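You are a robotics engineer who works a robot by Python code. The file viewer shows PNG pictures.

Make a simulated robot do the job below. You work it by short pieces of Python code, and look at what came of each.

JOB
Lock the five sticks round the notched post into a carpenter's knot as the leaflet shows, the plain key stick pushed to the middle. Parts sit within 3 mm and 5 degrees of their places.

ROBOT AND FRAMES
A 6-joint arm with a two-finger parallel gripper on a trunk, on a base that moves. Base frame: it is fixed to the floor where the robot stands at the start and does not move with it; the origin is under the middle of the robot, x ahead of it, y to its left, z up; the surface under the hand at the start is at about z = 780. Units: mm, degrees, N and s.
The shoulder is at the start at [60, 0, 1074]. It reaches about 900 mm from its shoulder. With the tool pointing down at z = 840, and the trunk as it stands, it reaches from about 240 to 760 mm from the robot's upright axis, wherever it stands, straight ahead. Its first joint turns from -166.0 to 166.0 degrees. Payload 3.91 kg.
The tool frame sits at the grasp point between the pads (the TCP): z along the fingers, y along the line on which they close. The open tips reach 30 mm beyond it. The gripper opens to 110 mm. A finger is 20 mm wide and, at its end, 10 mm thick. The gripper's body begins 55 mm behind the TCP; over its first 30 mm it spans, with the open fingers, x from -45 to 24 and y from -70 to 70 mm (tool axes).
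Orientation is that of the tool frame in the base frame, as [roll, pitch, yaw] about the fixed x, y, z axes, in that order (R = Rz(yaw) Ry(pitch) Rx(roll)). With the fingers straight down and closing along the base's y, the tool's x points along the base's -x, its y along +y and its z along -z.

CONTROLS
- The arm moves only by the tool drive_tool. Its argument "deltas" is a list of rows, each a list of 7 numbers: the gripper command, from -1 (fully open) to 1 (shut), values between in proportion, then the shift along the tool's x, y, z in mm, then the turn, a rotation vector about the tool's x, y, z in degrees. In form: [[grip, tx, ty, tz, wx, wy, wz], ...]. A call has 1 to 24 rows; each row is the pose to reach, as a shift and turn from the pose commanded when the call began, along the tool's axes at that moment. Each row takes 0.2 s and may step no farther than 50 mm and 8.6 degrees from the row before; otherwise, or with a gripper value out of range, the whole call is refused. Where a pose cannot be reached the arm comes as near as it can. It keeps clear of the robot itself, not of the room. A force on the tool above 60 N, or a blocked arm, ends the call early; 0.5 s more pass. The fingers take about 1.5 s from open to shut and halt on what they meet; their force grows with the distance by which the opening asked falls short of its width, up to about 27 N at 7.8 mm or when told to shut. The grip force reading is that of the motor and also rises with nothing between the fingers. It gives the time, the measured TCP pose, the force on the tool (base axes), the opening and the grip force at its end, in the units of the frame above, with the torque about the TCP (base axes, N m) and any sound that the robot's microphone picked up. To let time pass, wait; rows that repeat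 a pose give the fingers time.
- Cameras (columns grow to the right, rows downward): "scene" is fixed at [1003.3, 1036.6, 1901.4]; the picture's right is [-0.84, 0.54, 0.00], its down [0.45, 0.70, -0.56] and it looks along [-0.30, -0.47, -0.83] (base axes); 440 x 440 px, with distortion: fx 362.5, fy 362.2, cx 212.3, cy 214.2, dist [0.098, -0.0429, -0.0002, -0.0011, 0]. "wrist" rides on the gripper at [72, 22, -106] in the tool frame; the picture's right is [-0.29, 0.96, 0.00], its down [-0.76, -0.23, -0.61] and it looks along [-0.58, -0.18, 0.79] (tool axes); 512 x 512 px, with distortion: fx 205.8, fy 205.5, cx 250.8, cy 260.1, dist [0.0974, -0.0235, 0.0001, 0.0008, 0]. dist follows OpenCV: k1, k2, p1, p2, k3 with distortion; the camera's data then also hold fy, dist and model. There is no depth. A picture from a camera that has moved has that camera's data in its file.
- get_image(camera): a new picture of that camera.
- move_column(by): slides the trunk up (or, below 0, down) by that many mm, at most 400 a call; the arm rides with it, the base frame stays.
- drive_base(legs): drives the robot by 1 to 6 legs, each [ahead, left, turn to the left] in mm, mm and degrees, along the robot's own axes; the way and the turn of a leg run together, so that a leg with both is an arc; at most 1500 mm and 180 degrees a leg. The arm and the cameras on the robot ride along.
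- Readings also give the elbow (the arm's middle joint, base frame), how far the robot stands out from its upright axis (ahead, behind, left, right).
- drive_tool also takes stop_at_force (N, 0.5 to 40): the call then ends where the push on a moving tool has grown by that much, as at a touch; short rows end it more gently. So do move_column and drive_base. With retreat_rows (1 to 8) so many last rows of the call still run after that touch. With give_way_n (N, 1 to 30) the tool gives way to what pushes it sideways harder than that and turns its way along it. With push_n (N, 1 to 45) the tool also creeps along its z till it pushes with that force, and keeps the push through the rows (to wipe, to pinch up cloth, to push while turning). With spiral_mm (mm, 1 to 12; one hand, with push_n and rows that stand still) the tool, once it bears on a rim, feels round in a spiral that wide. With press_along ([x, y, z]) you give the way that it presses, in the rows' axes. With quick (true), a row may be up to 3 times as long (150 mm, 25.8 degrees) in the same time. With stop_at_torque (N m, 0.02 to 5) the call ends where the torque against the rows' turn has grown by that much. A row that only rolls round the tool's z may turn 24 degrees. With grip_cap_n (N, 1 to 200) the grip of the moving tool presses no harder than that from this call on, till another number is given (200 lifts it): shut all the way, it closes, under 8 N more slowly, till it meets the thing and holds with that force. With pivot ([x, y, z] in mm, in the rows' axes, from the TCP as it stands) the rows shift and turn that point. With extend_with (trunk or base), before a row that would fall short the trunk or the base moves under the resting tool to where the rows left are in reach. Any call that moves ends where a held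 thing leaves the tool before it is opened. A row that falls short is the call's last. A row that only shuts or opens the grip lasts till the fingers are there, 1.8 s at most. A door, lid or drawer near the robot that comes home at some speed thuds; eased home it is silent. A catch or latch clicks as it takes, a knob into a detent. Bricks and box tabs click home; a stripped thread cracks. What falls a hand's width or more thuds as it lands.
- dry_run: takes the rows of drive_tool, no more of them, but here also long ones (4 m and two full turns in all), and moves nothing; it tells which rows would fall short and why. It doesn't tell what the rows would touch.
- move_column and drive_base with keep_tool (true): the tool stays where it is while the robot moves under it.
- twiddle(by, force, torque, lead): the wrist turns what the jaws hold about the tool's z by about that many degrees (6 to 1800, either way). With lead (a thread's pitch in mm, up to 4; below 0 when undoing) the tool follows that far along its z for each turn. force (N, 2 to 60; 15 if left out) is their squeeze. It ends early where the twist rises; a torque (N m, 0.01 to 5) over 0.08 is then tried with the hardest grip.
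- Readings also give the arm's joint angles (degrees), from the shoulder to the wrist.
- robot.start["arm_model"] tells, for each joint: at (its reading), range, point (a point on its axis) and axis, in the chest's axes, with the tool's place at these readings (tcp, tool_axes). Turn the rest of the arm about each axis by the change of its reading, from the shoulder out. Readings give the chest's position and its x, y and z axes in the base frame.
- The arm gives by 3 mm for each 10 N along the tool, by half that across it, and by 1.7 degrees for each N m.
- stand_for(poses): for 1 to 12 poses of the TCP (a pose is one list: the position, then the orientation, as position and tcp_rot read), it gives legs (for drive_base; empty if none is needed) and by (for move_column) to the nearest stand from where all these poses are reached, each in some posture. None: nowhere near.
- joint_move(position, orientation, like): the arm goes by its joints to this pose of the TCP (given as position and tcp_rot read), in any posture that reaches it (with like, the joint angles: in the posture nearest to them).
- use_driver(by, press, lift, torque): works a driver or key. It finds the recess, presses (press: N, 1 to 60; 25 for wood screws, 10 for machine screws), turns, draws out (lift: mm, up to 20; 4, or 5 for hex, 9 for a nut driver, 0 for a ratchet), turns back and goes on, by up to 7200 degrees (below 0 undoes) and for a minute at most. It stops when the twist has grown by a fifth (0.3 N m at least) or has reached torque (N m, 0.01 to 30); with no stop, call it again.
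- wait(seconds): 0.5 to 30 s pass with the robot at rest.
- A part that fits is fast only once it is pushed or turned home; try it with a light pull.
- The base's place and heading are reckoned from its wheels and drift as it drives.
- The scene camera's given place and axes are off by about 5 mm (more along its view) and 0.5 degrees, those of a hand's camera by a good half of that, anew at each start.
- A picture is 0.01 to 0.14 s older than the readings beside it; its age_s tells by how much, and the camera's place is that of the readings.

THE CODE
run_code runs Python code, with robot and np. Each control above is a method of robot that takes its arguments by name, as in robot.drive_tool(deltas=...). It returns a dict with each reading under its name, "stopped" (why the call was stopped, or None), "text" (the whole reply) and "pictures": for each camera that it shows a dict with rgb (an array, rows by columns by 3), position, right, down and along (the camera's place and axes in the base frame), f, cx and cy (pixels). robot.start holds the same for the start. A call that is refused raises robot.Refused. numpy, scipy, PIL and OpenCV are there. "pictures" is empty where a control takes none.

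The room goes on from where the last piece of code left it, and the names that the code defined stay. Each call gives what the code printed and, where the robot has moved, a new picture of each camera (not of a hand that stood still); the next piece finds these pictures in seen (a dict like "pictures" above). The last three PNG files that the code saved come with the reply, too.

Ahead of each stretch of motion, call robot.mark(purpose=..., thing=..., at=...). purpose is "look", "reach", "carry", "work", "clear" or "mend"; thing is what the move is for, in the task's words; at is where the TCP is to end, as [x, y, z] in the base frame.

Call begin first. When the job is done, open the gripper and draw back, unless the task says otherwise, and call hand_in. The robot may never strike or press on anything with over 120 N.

Request:
begin()

```text
The code runs in /workdir/runs/start0.
t: 0.0
position: [354.4, -48.7, 1154.2]
tcp_rot: [-180.0, 0.0, 179.9]
contact_force: [0.7, -0.4, 0.2]
ft_torque: [0.03, 0.0, -0.05]
opening: 110.1
grip_force: 0.1
joint angles: [9.4, 0.0, 0.0, 98.4, 0.0, 81.6, -9.4]
elbow: [29.6, 2.9, 1438.6]
trunk travel left (down, up): [-514.0, 76.0]
robot x, y, heading: [1.0, 3.9, 0.0]
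stands out: [399.0, 296.0, 296.0, 296.0]
chest position: [-0.5, -0.2, 1074.0]
chest axes: [[1.0, 0.0, -0.0001], [0.0, 1.0, -0.0004], [0.0001, 0.0004, 1.0]]
at 0 s; pictures: scene, wrist
```

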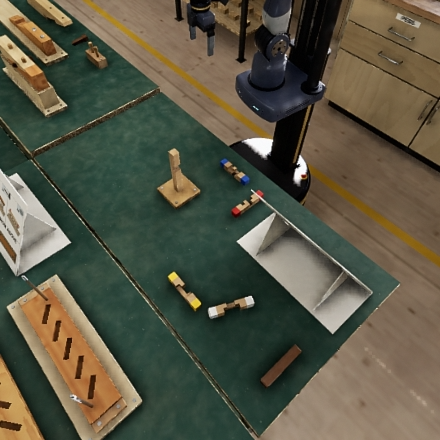

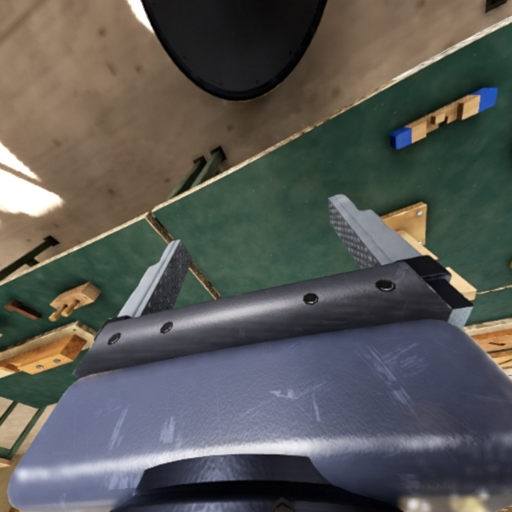

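```python
import cv2, json
from PIL import Image
s=robot.start
for k,v in s.items():
    if k!='pictures': print(k, v)
for c,p in s['pictures'].items():
    print(c,{k:v for k,v in p.items() if k!='rgb'})
im=s['pictures']['scene']['rgb']
Image.fromarray(im[120:420,130:410]).resize((1120,1200),Image.LANCZOS).save('a.png')
im=s['pictures']['wrist']['rgb']
Image.fromarray(im).resize((1280,1280),Image.LANCZOS).save('b.png')
```

```text
stopped None
text t: 0.0
position: [354.4, -48.7, 1154.2]
tcp_rot: [-180.0, 0.0, 179.9]
contact_force: [0.7, -0.4, 0.2]
ft_torque: [0.03, 0.0, -0.05]
opening: 110.1
grip_force: 0.1
joint angles: [9.4, 0.0, 0.0, 98.4, 0.0, 81.6, -9.4]
elbow: [29.6, 2.9, 1438.6]
trunk travel left (down, up): [-514.0, 76.0]
robot x, y, heading: [1.0, 3.9, 0.0]
stands out: [399.0, 296.0, 296.0, 296.0]
chest position: [-0.5, -0.2, 1074.0]
chest axes: [[1.0, 0.0, -0.0001], [0.0, 1.0, -0.0004], [0.0001, 0.0004, 1.0]]
t 0.0
position [354.4, -48.7, 1154.2]
tcp_rot [-180.0, 0.0, 179.9]
contact_force [0.7, -0.4, 0.2]
ft_torque [0.03, 0.0, -0.05]
opening 110.1
grip_force 0.1
joint angles [9.4, 0.0, 0.0, 98.4, 0.0, 81.6, -9.4]
elbow [29.6, 2.9, 1438.6]
trunk travel left (down, up) [-514.0, 76.0]
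robot x, y, heading [1.0, 3.9, 0.0]
stands out [399.0, 296.0, 296.0, 296.0]
chest position [-0.5, -0.2, 1074.0]
chest axes [[1.0, 0.0, -0.0001], [0.0, 1.0, -0.0004], [0.0001, 0.0004, 1.0]]
arm_model {'at': [9.43, 0.01, 0.0, 98.35, 0.0, 81.64, -9.44], 'range': [[-164.0, 164.0], [-84.0, 118.0], [0.0, 0.0], [2.0, 152.0], [-164.0, 164.0], [-115.0, 115.0], [-172.0, 172.0]], 'point': [[59.9, -0.4, -165.5], [59.9, -0.4, 0.2], [59.9, -0.5, 109.4], [30.3, 4.3, 364.2], [131.0, -12.4, 318.8], [354.0, -49.4, 285.6], [354.0, -49.4, 215.6]], 'axis': [[0.0001, 0.0004, -1.0], [0.1639, 0.9865, 0.0004], [0.0, 0.0, 0.0], [0.1639, 0.9865, 0.0004], [0.976, -0.1621, -0.1455], [0.1639, 0.9865, 0.0004], [0.0, 0.0004, -1.0]], 'slides': [False, False, False, False, False, False, False], 'tcp': [354.0, -49.3, 80.6], 'tool_axes': [[-1.0, -0.0001, 0.0], [-0.0001, 1.0, 0.0004], [0.0, 0.0004, -1.0]]}
scene {'position': array([1003.3, 1036.6, 1901.4]), 'right': array([-0.8415,  0.5402,  0.    ]), 'down': array([ 0.4474,  0.697 , -0.5604]), 'along': array([-0.3027, -0.4716, -0.8282]), 'f': 362.5, 'cx': 212.3, 'cy': 214.2, 'fy': 362.2, 'dist': array([ 0.098 , -0.0429, -0.0002, -0.0011,  0.    ]), 'model': 'radial', 'age_s': 0.019}
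wrist {'position': array([ 282.5,  -25.9, 1262. ]), 'right': array([ 0.2897,  0.9571, -0.001 ]), 'down': array([ 0.7599, -0.2293,  0.6083]), 'along': array([ 0.5819, -0.1769, -0.7937]), 'f': 205.8, 'cx': 250.8, 'cy': 260.1, 'fy': 205.5, 'dist': array([ 0.0974, -0.0235,  0.0001,  0.0008,  0.    ]), 'model': 'radial', 'age_s': 0.051}
at 0 s; pictures: a.png, b.png
```

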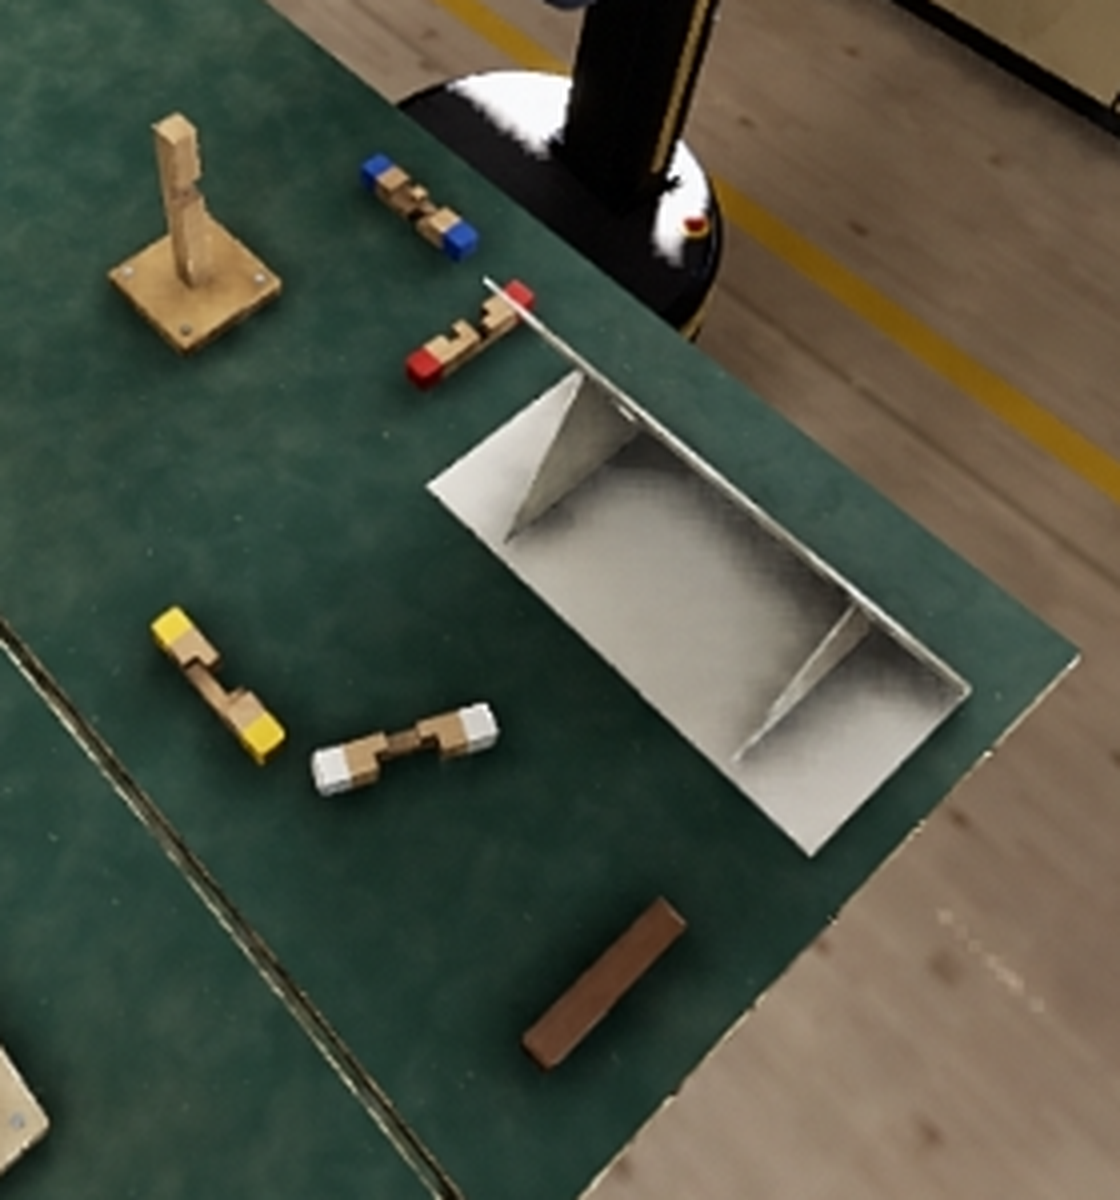

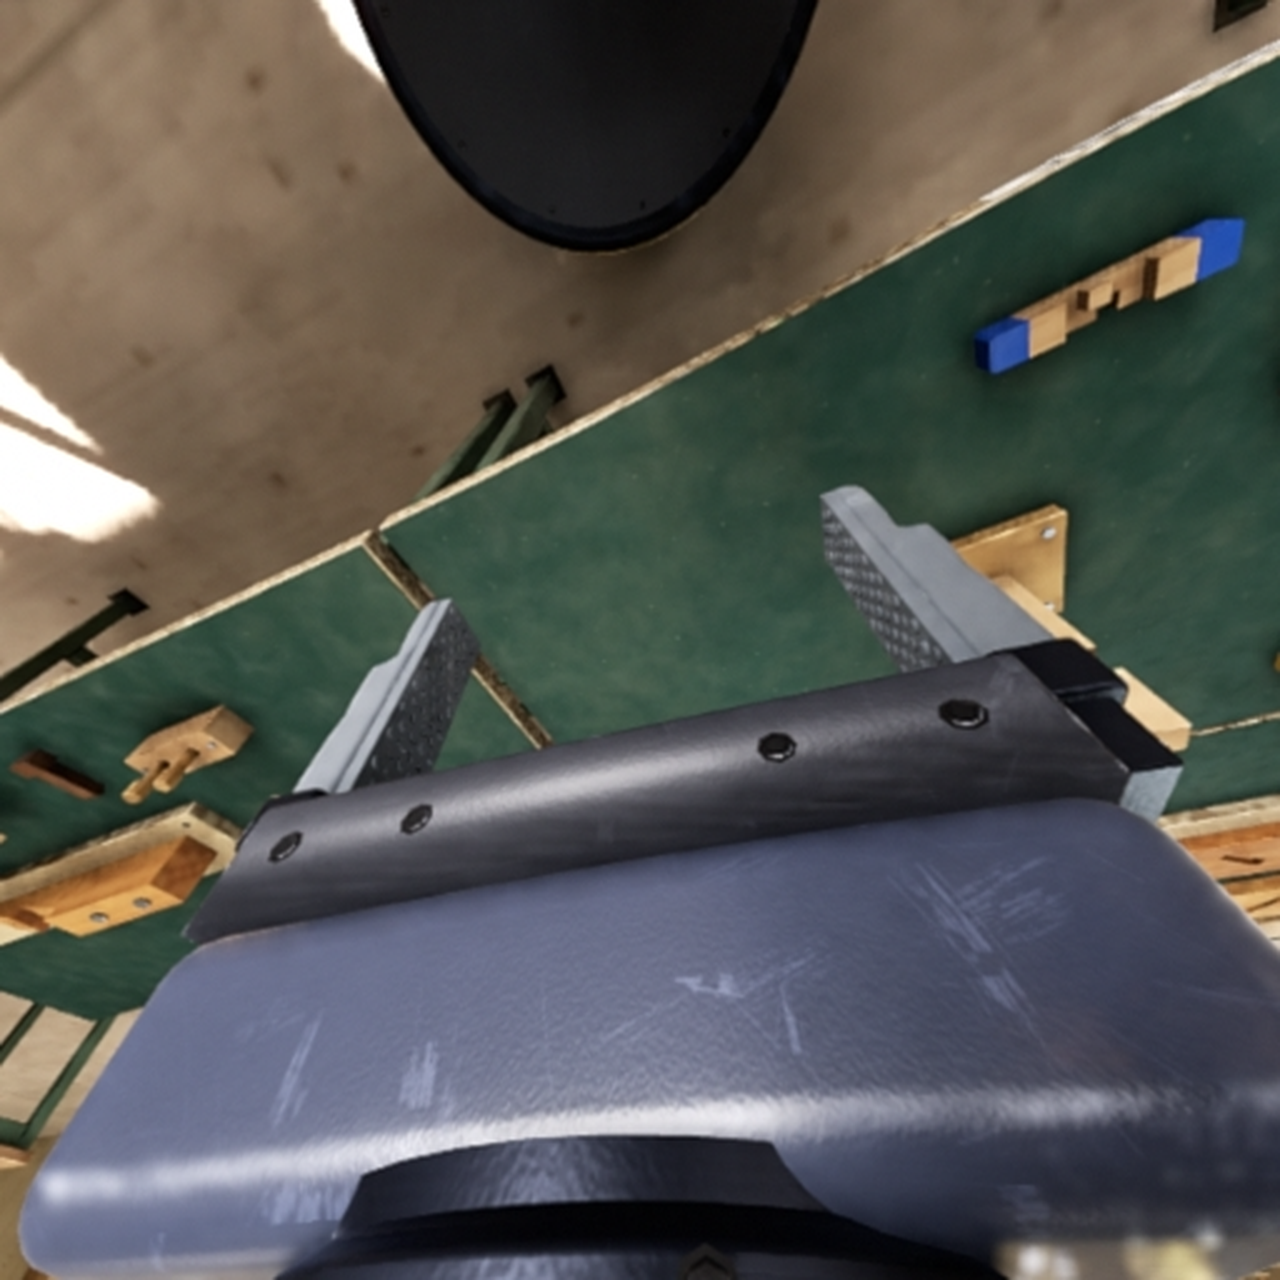

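```python
from scipy.spatial.transform import Rotation as Rot, Slerp
from scipy.optimize import least_squares
np.set_printoptions(precision=2,suppress=True,linewidth=150)
def K(p): return np.array([[p['f'],0,p['cx']],[0,p['fy'],p['cy']],[0,0,1.]])
def Rc(p): return np.array([p['right'],p['down'],p['along']]).T
def ray(p,uv):
    n=cv2.undistortPointsIter(np.array(uv,float).reshape(-1,1,2),K(p),np.array(p['dist']),None,None,(3,100,1e-9)).reshape(-1,2)
    d=np.c_[n,np.ones(len(n))]@Rc(p).T
    return d/np.linalg.norm(d,axis=1)[:,None]
def onz(p,uv,z):
    d=ray(p,uv); o=np.array(p['position'])
    return o+d*((z-o[2])/d[:,2])[:,None]
def proj(p,X):
    X=(np.array(X,float).reshape(-1,3)-p['position'])@Rc(p)
    x=X[:,0]/X[:,2];y=X[:,1]/X[:,2];k1,k2,p1,p2,k3=p['dist'];r=x*x+y*y
    g=1+k1*r+k2*r*r+k3*r**3
    return np.c_[p['f']*(x*g+2*p1*x*y+p2*(r+2*x*x))+p['cx'],p['fy']*(y*g+p1*(r+2*y*y)+2*p2*x*y)+p['cy']]
S0=s['pictures']['scene'];W0=s['pictures']['wrist']
def A(*pts): return (np.array(pts)+0.5)/4-0.5+[130,120]
print('base',onz(S0,A((108,274),(183,345),(281,283)),790))
print('blue',onz(S0,A((368,160),(470,242)),804))
print('red',onz(S0,A((413,368),(526,287)),804))
print('yellow',onz(S0,A((163,615),(274,746)),804))
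print('white',onz(S0,A((314,770),(493,719)),804))
print('key',onz(S0,A((537,1053),(675,910)),804))
print('stand',onz(S0,A((428,486),(811,855),(969,689)),782))
print('table',onz(S0,A((268,0),(1080,655),(582,1198),(0,620)),780))
print('blue w',onz(W0,np.array([(990,355),(1243,240)])/2.5,804))
for z in (900,950,1000): print(z,onz(S0,A((486,280),(176,130)),z))
```

```text
base [[712.76 184.26 790.  ]
 [693.36 297.05 790.  ]
 [577.35 283.95 790.  ]]
blue [[425.69 206.86 804.  ]
 [401.3  350.   804.  ]]
red [[532.45 442.91 804.  ]
 [388.84 423.79 804.  ]]
yellow [[844.55 534.83 804.  ]
 [825.37 678.1  804.  ]]
white [[809.33 710.81 804.  ]
 [669.46 752.27 804.  ]]
key [[784.7  957.93 804.  ]
 [643.5  937.09 804.  ]]
stand [[583.89 542.94 782.  ]
 [524.11 958.58 782.  ]
 [326.34 928.34 782.  ]]
table [[ 374.91  -72.75  780.  ]
 [ 228.75  954.08  780.  ]
 [ 807.48 1040.23  780.  ]
 [ 956.68  454.07  780.  ]]
blue w [[430.18 212.02 804.  ]
 [410.26 355.83 804.  ]]
900 [[467.22 452.36 900.  ]
 [607.3  150.91 900.  ]]
950 [[493.99 481.53 950.  ]
 [627.08 195.13 950.  ]]
1000 [[ 520.75  510.71 1000.  ]
 [ 646.85  239.35 1000.  ]]
at 0 s; pictures: none, as the robot has not moved
```

```python
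def avg(cam,n=6):
    ps=[robot.get_image(camera=cam)['pictures'][cam] for i in range(n)]
    p=dict(ps[-1]); p['rgb']=np.mean([q['rgb'].astype(float) for q in ps],0).round().astype(np.uint8); return p
def crop(p,x0,y0,x1,y1,sc,name):
    Image.fromarray(p['rgb'][y0:y1,x0:x1]).resize((int((x1-x0)*sc),int((y1-y0)*sc)),Image.BICUBIC).save(name)
S1=avg('scene',8)
crop(S1,170,0,370,220,5,'a.png')
crop(S1,150,135,275,225,10,'b.png')
crop(S1,155,260,310,395,8,'c.png')
import time
```

```text
at 0 s; pictures: a.png, b.png, c.png
```

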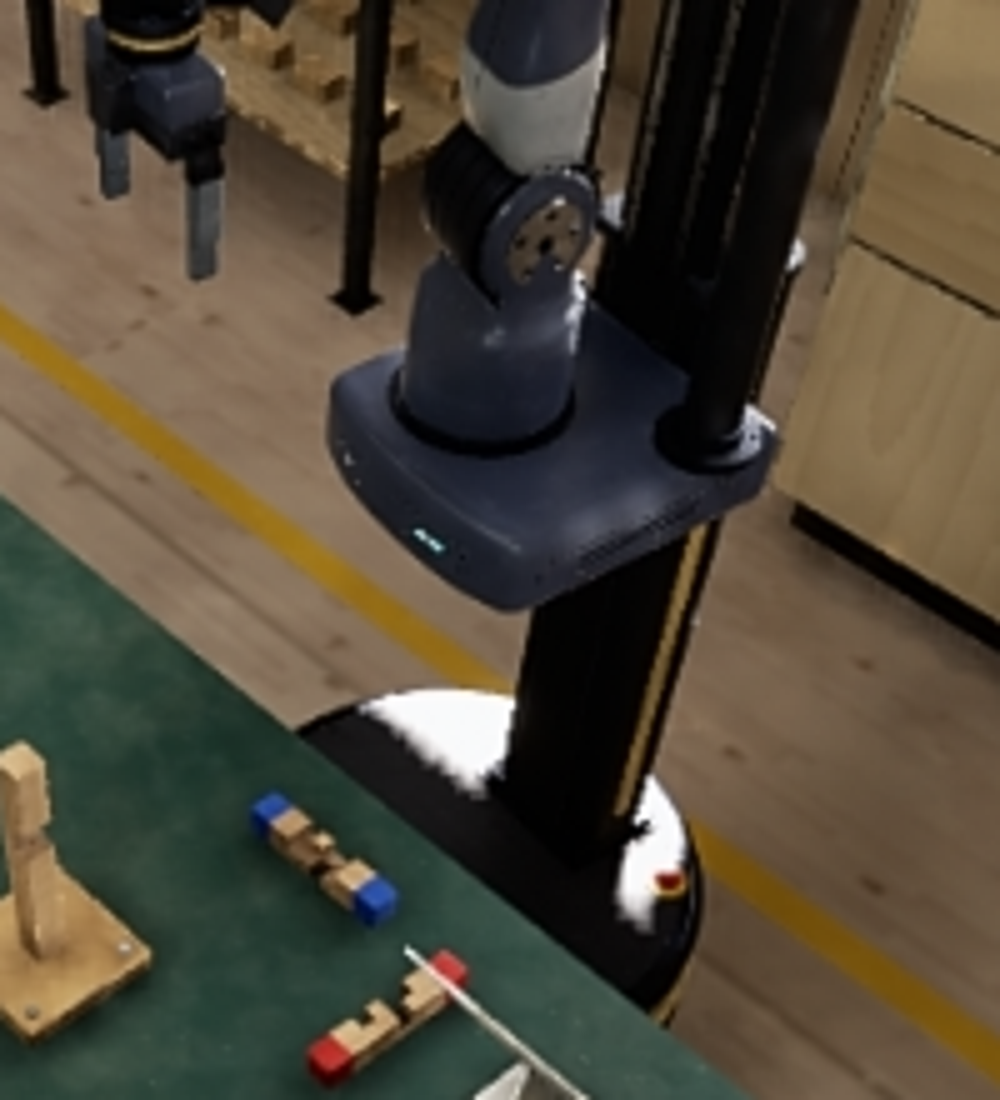

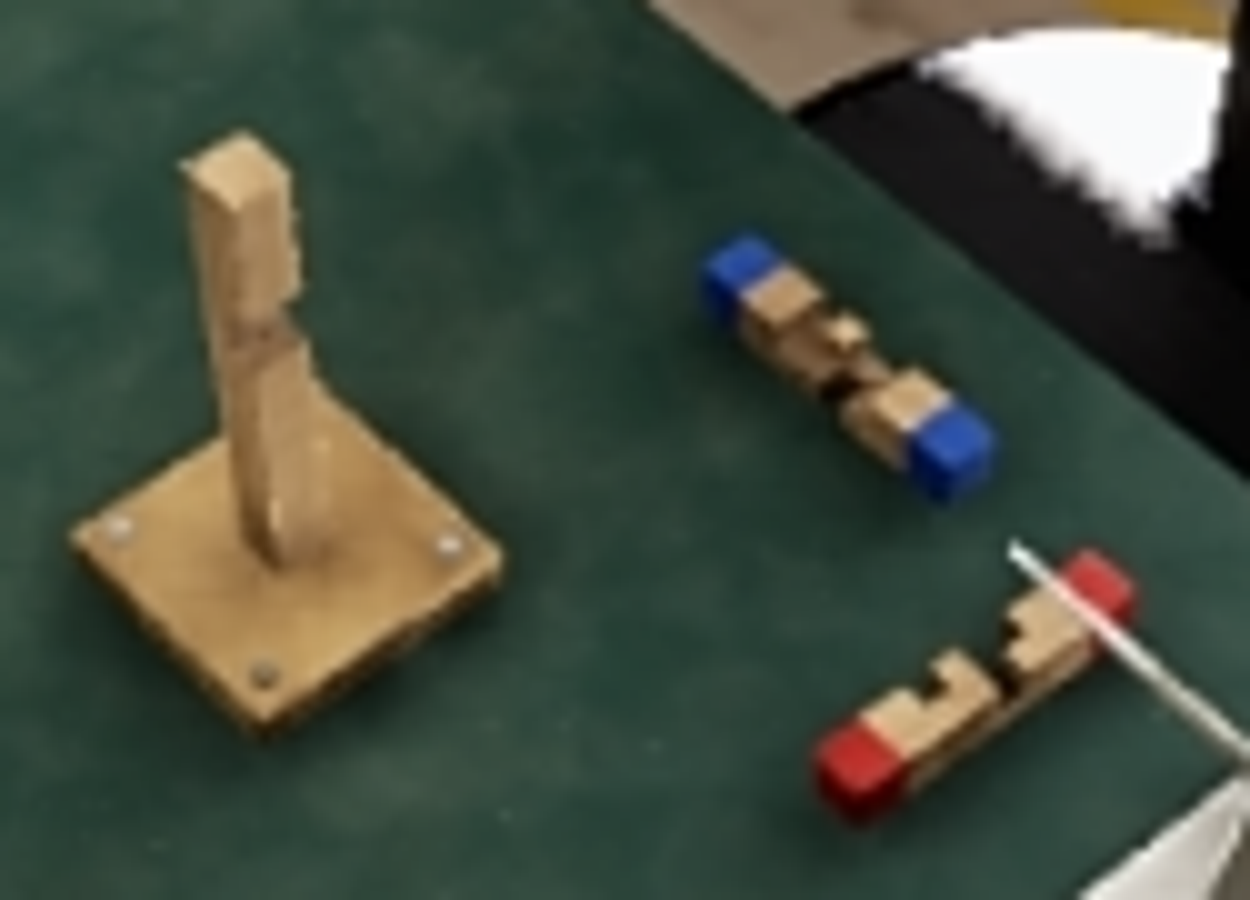

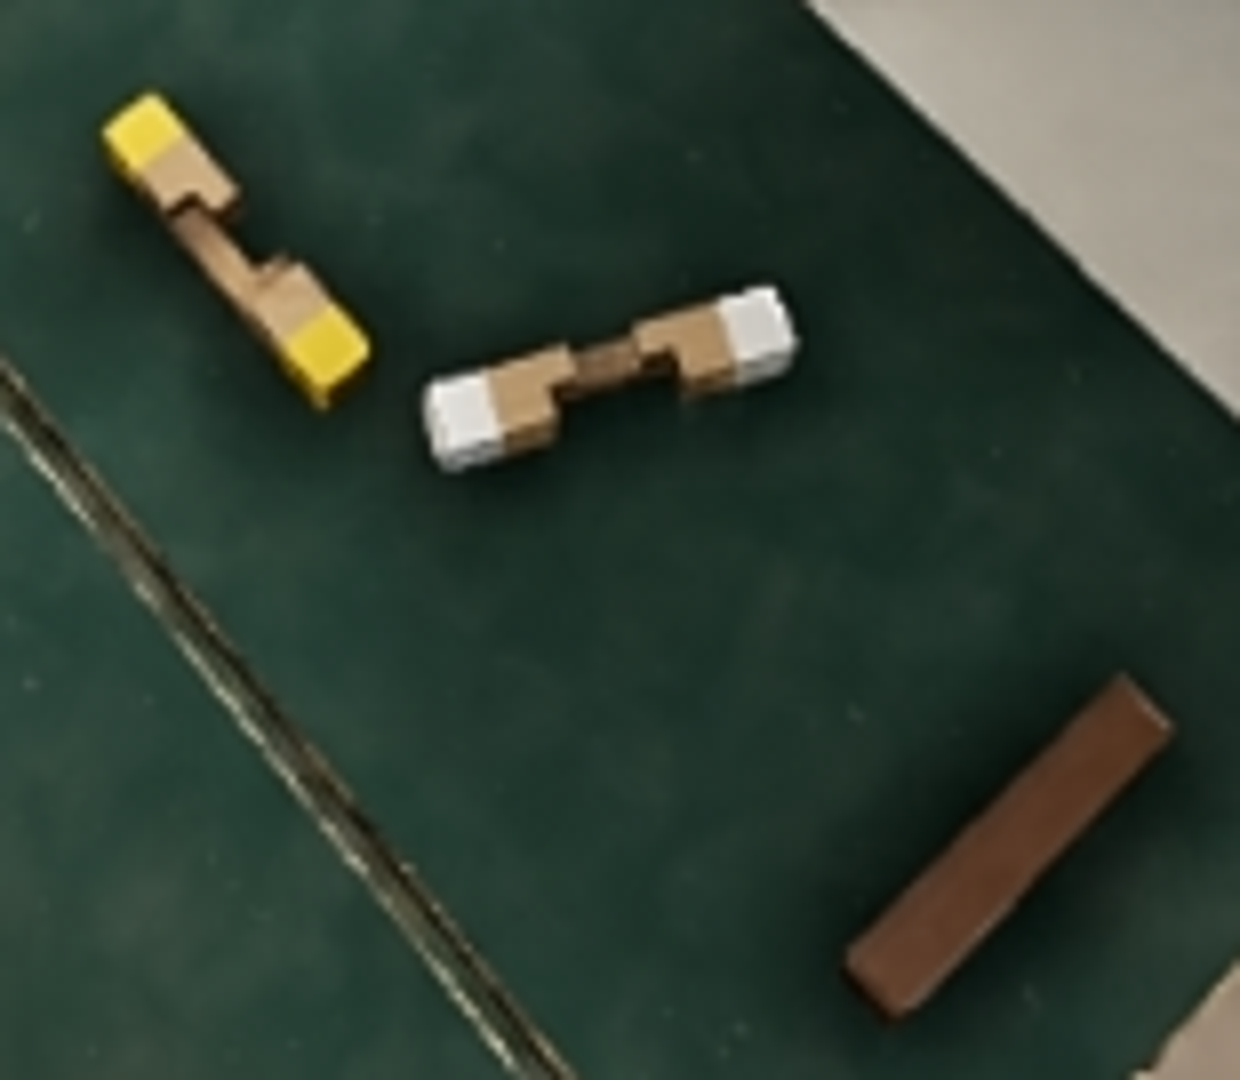

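```python
AM=s['arm_model']
def RR(rpy): return Rot.from_euler('xyz',rpy,degrees=True).as_matrix()
def rpy(R): return Rot.from_matrix(R).as_euler('xyz',degrees=True)
def Rv(ax,deg): return Rot.from_rotvec(np.array(ax,float)/np.linalg.norm(ax)*np.radians(deg)).as_matrix()
def Rz(d): return Rv([0,0,1],d)
def Ry(d): return Rv([0,1,0],d)
def Rx(d): return Rv([1,0,0],d)
DOWN=np.diag([-1.,1,-1])
last=s
def chest(r=None):
    r=r or last
    return np.array(r['chest position']),np.array(r['chest axes']).T
def fk(q,ch=None,pts=False):
    cp,cR=ch or chest()
    R=np.eye(3);t=np.zeros(3);P=[]
    for i in range(7):
        p=np.array(AM['point'][i]);P.append(cp+cR@(R@p+t))
        if i==2: continue
        Ri=Rv(AM['axis'][i],q[i]-AM['at'][i])
        t=t+R@(p-Ri@p);R=R@Ri
    pos=cp+cR@(R@np.array(AM['tcp'])+t);Rt=cR@R@np.array(AM['tool_axes']).T
    return (pos,Rt,np.array(P)) if pts else (pos,Rt)
JI=[0,1,3,4,5,6];LO=np.array(AM['range'])[JI,0];HI=np.array(AM['range'])[JI,1]
def ik(pos,R,q0=None,ch=None):
    q0=np.array(last['joint angles'] if q0 is None else q0,float)
    def f(x):
        q=np.zeros(7);q[JI]=x;p,Rt=fk(q,ch)
        return np.r_[p-pos,200*Rot.from_matrix(Rt@R.T).as_rotvec()]
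    o=least_squares(f,np.clip(q0[JI],LO+.01,HI-.01),bounds=(LO,HI),max_nfev=60)
    q=np.zeros(7);q[JI]=o.x
    return q,np.linalg.norm(o.fun)
def cur(r=None):
    r=r or last
    return np.array(r['position']),RR(r['tcp_rot'])
def g_of(op): return 1-2*op/110.
def rows_to(poses,grips,ref=None):
    p0,R0=ref or cur()
    return [[float(g)]+list(map(float,R0.T@(p-p0)))+list(map(float,np.degrees(Rot.from_matrix(R0.T@R).as_rotvec()))) for (p,R),g in zip(poses,grips)]
def path(wps,vmax=42,wmax=7.5,ref=None,rnd=True,nmin=2):
    "smooth path through waypoints [(p,R)], corners rounded, eased ends"
    W=[ref or cur()]+[(np.array(p,float),R) for p,R in wps]
    L=[max(np.linalg.norm(b[0]-a[0])/vmax,np.degrees(Rot.from_matrix(a[1].T@b[1]).magnitude())/wmax,1e-3) for a,b in zip(W,W[1:])]
    T=np.r_[0,np.cumsum(L)];sl=Slerp(T,Rot.from_matrix([w[1] for w in W]));PP=np.array([w[0] for w in W])
    n=max(nmin,int(np.ceil(T[-1]+1.8)))
    w=np.ones(n)
    if n>=4: w[0]=w[-1]=.35;w[1]=w[-2]=.75
    ts=np.cumsum(w)/w.sum()*T[-1];out=[]
    for t in ts:
        h=min(1.0,t,max(T[-1]-t,0)) if rnd else 0
        tt=np.clip(t+np.linspace(-h,h,9),0,T[-1])
        out.append((np.array([np.interp(tt,T,PP[:,k]).mean() for k in range(3)]),sl(tt).mean().as_matrix()))
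    return out
def check(ps,q0=None,ch=None,every=3):
    q=q0
    for i,(p,R) in enumerate(ps):
        q,e=ik(p,R,q,ch)
        if i%every==0 or i==len(ps)-1 or e>1: 
            P=fk(q,ch,True)[2];print(i,p.round(),q.round(),round(e,1),'elbow',P[3].round(),'wrist',P[5].round())
    return q
p0,R0=cur()
CAMt=R0.T@(W0['position']-p0);CAMR=R0.T@Rc(W0);print(CAMt,CAMR)
def camat(p,R):
    c=dict(W0);c['position']=p+R@CAMt;M=R@CAMR;c['right'],c['down'],c['along']=M.T;return c
LC=np.array([[386,513,782],[326,928,782],[485,951,1045],[545,536,1045]])
Rl=Rz(22)@Ry(-40)@DOWN
pl=np.array([165,620,1085])-Rl@CAMt
print(pl,proj(camat(pl,Rl),LC))
ps=path([((370,300,1130),Rz(22)@Ry(-20)@DOWN),(pl,Rl)]);check(ps)
print(robot.dry_run(deltas=rows_to(ps,[-1]*len(ps)))['text'])
im=cv2.resize(W0['rgb'],None,fx=2,fy=2);cv2.polylines(im,[(proj(camat(pl,Rl),LC)*2).astype(np.int32)],True,(255,0,0),2);Image.fromarray(im).save('a.png')
```

```text
[  71.94   22.67 -107.8 ] [[-0.29 -0.76 -0.58]
 [ 0.96 -0.23 -0.18]
 [ 0.   -0.61  0.79]]
[ 288.84  645.58 1048.66] [[ 85.21  75.29]
 [424.58  30.11]
 [400.99 259.94]
 [163.79 303.45]]
0 [ 355.  -34. 1153.] [ 7. -0.  0. 99.  0. 81. -8.] 0.0 elbow [  26.    3. 1438.] wrist [ 352.  -35. 1358.]
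3 [ 360.   80. 1145.] [-15.  -2.   0. 102.   0.  72.   7.] 0.0 elbow [  20.  -11. 1437.] wrist [ 335.   73. 1349.]
6 [ 366.  204. 1137.] [-36.   4.   0.  99.  -5.  63.  22.] 0.0 elbow [  58.   -2. 1439.] wrist [ 317.  187. 1335.]
9 [ 363.  326. 1123.] [-52.  15.   0.  91. -13.  56.  35.] 0.0 elbow [  99.   50. 1434.] wrist [ 293.  298. 1314.]
12 [ 336.  445. 1096.] [-65.  27.   0.  81. -24.  53.  55.] 0.0 elbow [ 118.  127. 1411.] wrist [ 246.  408. 1276.]
15 [ 308.  563. 1068.] [-75.  43.   0.  64. -34.  55.  68.] 0.0 elbow [ 118.  216. 1362.] wrist [ 199.  519. 1236.]
18 [ 289.  646. 1049.] [-80.  56.   0.  46. -39.  60.  72.] 0.0 elbow [ 110.  279. 1304.] wrist [ 167.  596. 1206.]
every row is in reach
at 0 s; pictures: scene, wrist, a.png
```

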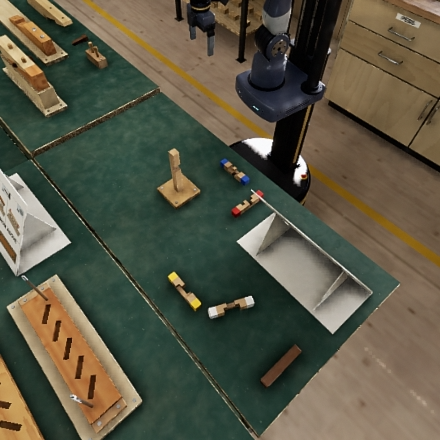

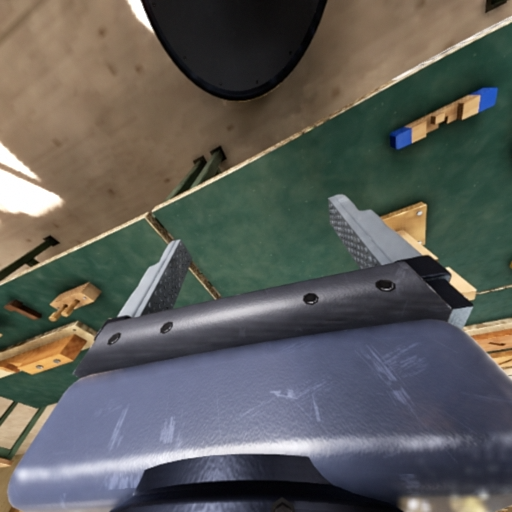

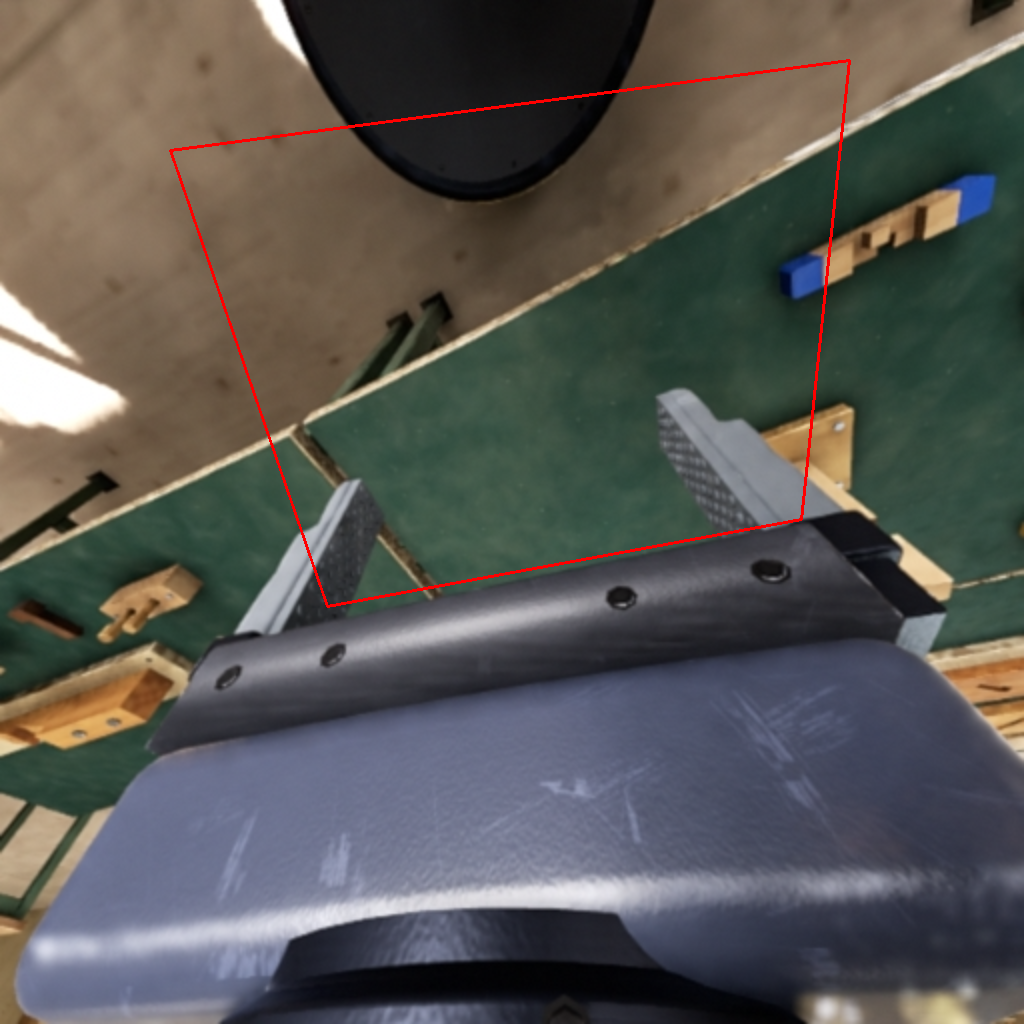

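```python
def show(r): print('t',r['t'],'pos',r['position'],'rot',r['tcp_rot'],'F',r['contact_force'],'T',r['ft_torque'],'op',r['opening'],'gf',r['grip_force'],'stop',r['stopped'],'q',r['joint angles'],'chest',r['chest position'], [ (k,r[k]) for k in r if 'sound' in k or 'heard' in k])
def run(ps,grip,ref=None,**kw):
    global last
    ref=ref or cur()
    grips=[grip]*len(ps) if np.isscalar(grip) else list(grip)
    for i in range(0,len(ps),24):
        last=robot.drive_tool(deltas=rows_to(ps[i:i+24],grips[i:i+24],ref),**kw)
        ref=ps[min(i+23,len(ps)-1)]
        if last['stopped']: break
    show(last);return last
Rl=Rz(22)@Ry(-43)@DOWN
pl=np.array([165,630,1085])-Rl@CAMt
robot.mark(purpose='look',thing='leaflet',at=pl.tolist())
mid=(np.array([380,290,1120.]),Rz(15)@Ry(-22)@DOWN)
run(path([mid]),-1)
W1=avg('wrist');r1=last
run(path([(pl,Rl)],ref=mid),-1,ref=mid)
CMD=(pl,Rl)
W2=avg('wrist',8);r2=last
print(pl,rpy(Rl),mid[0],rpy(mid[1]));print(last['text'])
crop(W1,0,0,512,340,3,'a.png')
def rectify(p,o,ex,ey,w,h,sc,name=None):
    u,v=np.meshgrid(np.arange(int(w*sc))/sc,np.arange(int(h*sc))/sc)
    X=np.array(o)+u[...,None]*np.array(ex)+v[...,None]*np.array(ey)
    m=proj(p,X.reshape(-1,3)).reshape(u.shape+(2,)).astype(np.float32)
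    im=cv2.remap(p['rgb'],m[...,0],m[...,1],cv2.INTER_LANCZOS4)
    if name: Image.fromarray(im).save(name)
    return im
def un(v): v=np.array(v,float); return v/np.linalg.norm(v)
ex=un(LC[2]-LC[3]);ey=un(LC[0]-LC[3])
_=rectify(W2,LC[3]-20*ex-20*ey,ex,ey,460,350,3.4,'b.png')
```

```text
t 3.2 pos [380.4, 289.0, 1121.5] rot [179.9, 21.9, -165.0] F [0.0, 0.5, 0.1] T [-0.04, 0.02, 0.03] op 110.1 gf 0.2 stop None q [-47.5, 12.6, 0.0, 94.0, -14.0, 55.3, 38.6] chest [1.5, 1.4, 1074.4] []
t 6.0 pos [287.4, 656.2, 1055.4] rot [-179.9, 42.9, -157.9] F [-1.0, 0.4, 0.6] T [-0.02, -0.01, 0.01] op 110.1 gf 0.0 stop None q [-80.8, 56.2, 0.0, 45.1, -42.1, 60.6, 74.3] chest [0.2, 2.5, 1073.4] []
[ 290.44  656.23 1055.22] [-180.   43. -158.] [ 380.  290. 1120.] [-180.   22. -165.]
t: 6.0
position: [287.4, 656.2, 1055.4]
tcp_rot: [-179.9, 42.9, -157.9]
contact_force: [-1.0, 0.4, 0.6]
ft_torque: [-0.02, -0.01, 0.01]
opening: 110.1
grip_force: 0.0
joint angles: [-80.8, 56.2, 0.0, 45.1, -42.1, 60.6, 74.3]
elbow: [106.8, 281.2, 1299.9]
joints allow a turn about the tool's z of: [90.0, -240.0]
trunk travel left (down, up): [-514.0, 76.0]
robot x, y, heading: [1.0, 3.9, 0.0]
stands out: [337.0, 296.0, 727.0, 296.0]
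chest position: [0.2, 2.5, 1073.4]
chest axes: [[1.0, 0.0, 0.0], [0.0, 1.0, -0.0019], [0.0, 0.0019, 1.0]]
at 6 s; pictures: scene, wrist, a.png, b.png
```

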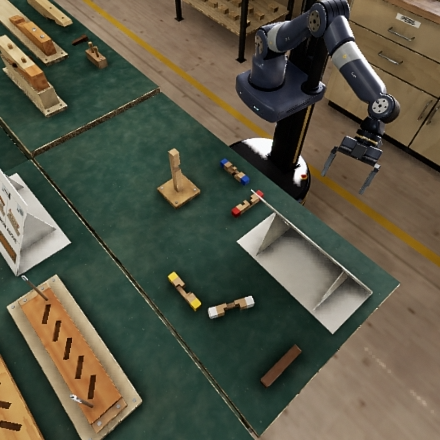

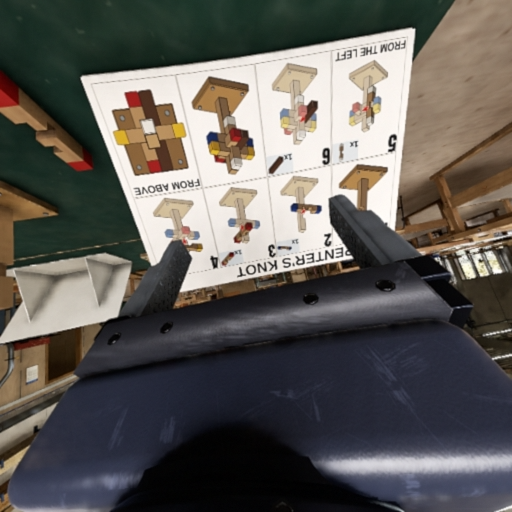

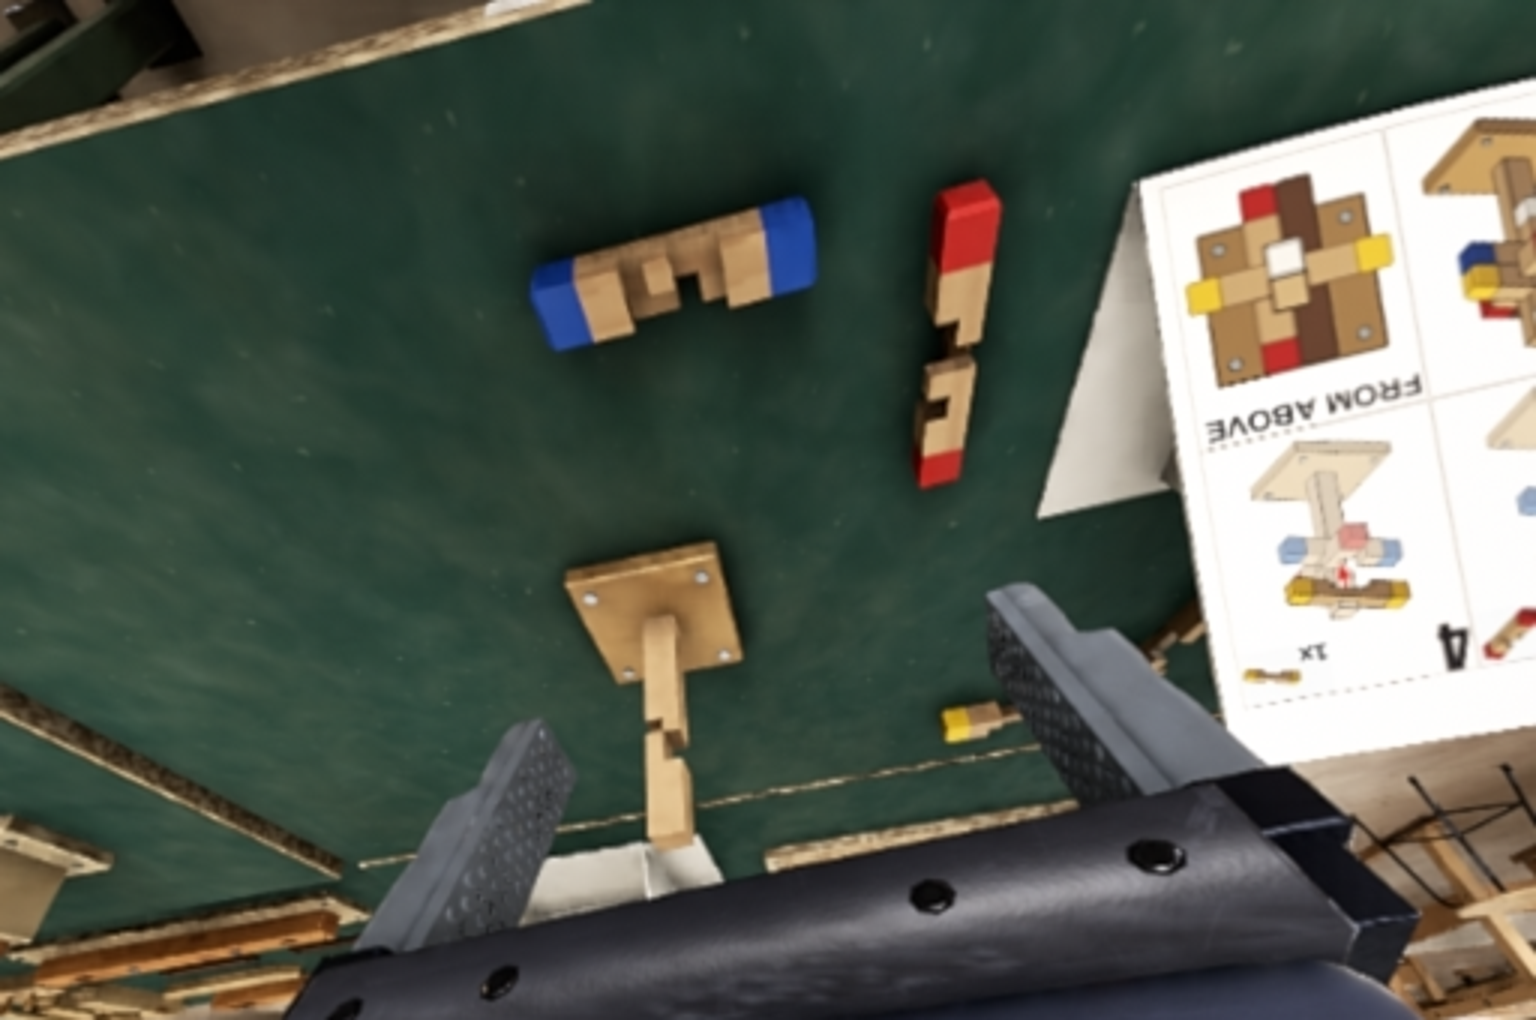

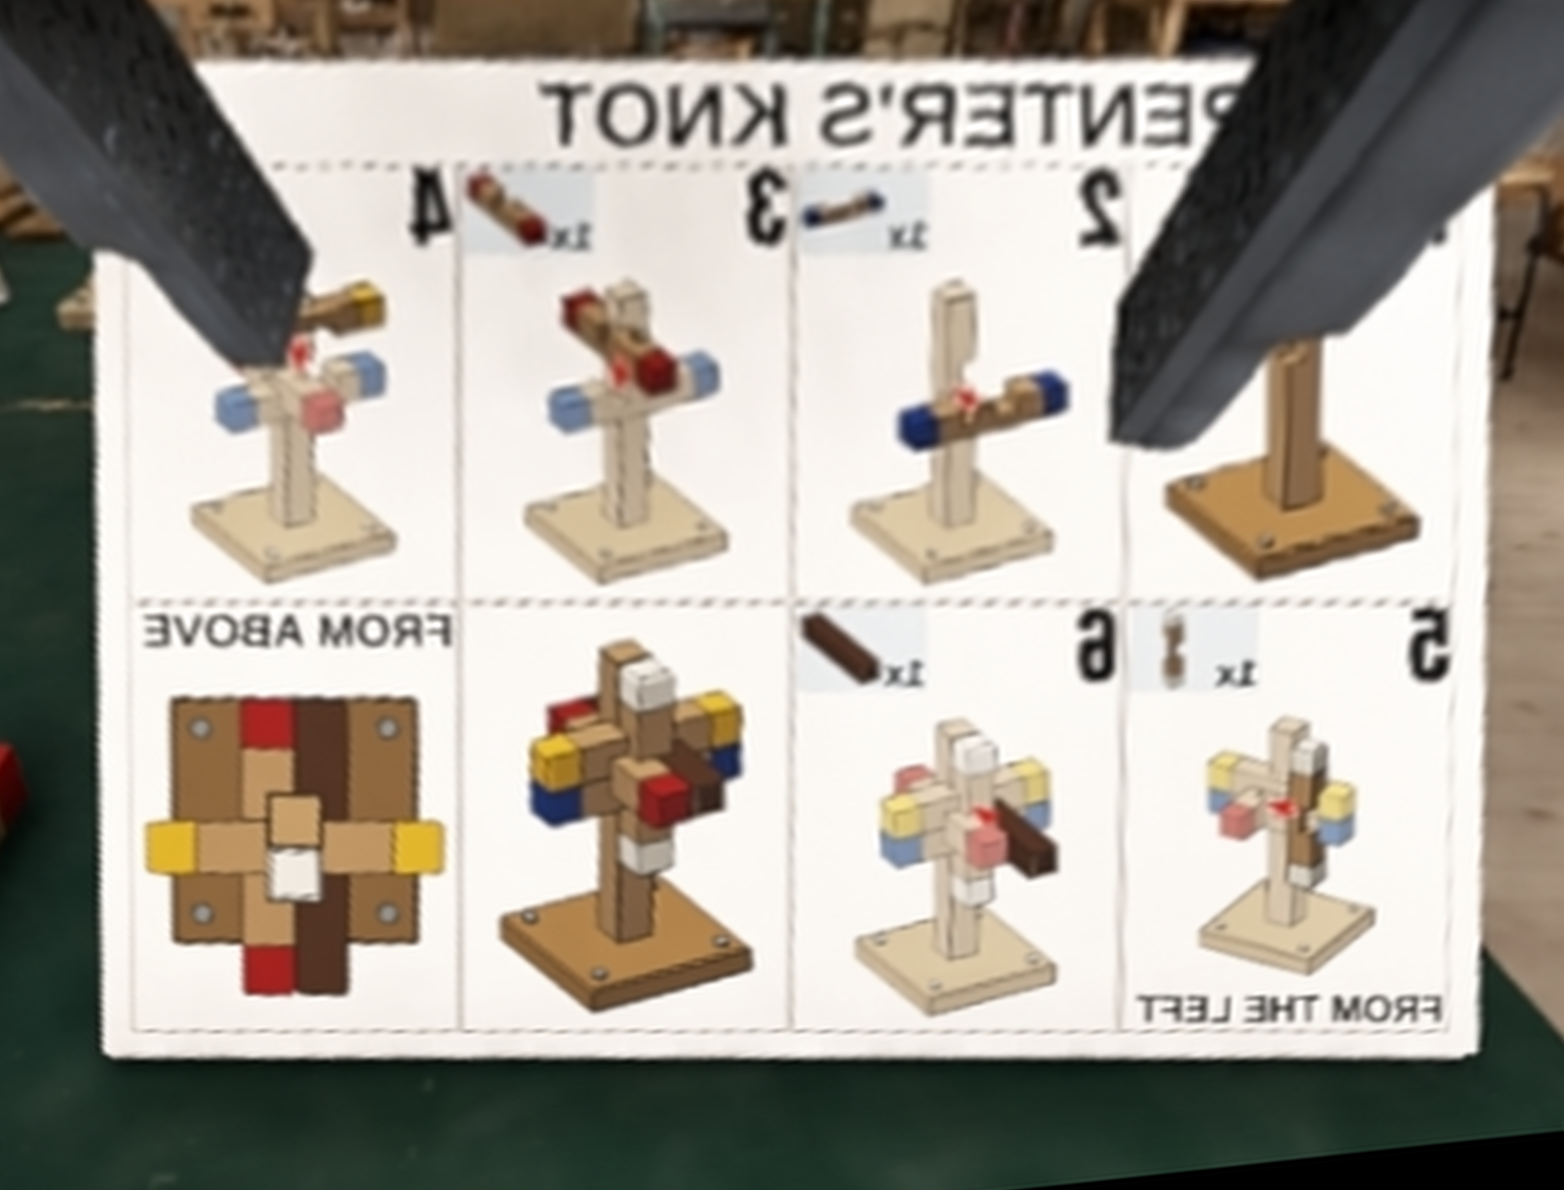

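```python
o=LC[3]-20*ex-20*ey
a=rectify(W2,o+430*ex+45*ey,-ex,ey,400,135,4.5)
b=rectify(W2,o+430*ex+175*ey,-ex,ey,300,135,6)
Image.fromarray(np.vstack([a,b])).save('a.png')
a=rectify(W2,o+335*ex+45*ey,-ex,ey,200,100,7)
b=rectify(W1,o+140*ex+40*ey,-ex,ey,110,100,7)
b=np.hstack([b,np.zeros((700,1400-770,3),np.uint8)])
Image.fromarray(np.vstack([a,b])).save('b.png')
def cr(p,x0,y0,x1,y1,sc): return cv2.resize(p['rgb'][y0:y1,x0:x1],None,fx=sc,fy=sc,interpolation=cv2.INTER_CUBIC)
Image.fromarray(np.hstack([cr(W1,170,55,345,170,8),cr(W1,200,175,245,290,8)])[::-1,::-1]).save('c.png')
```

```text
at 6 s; pictures: a.png, b.png, c.png
```

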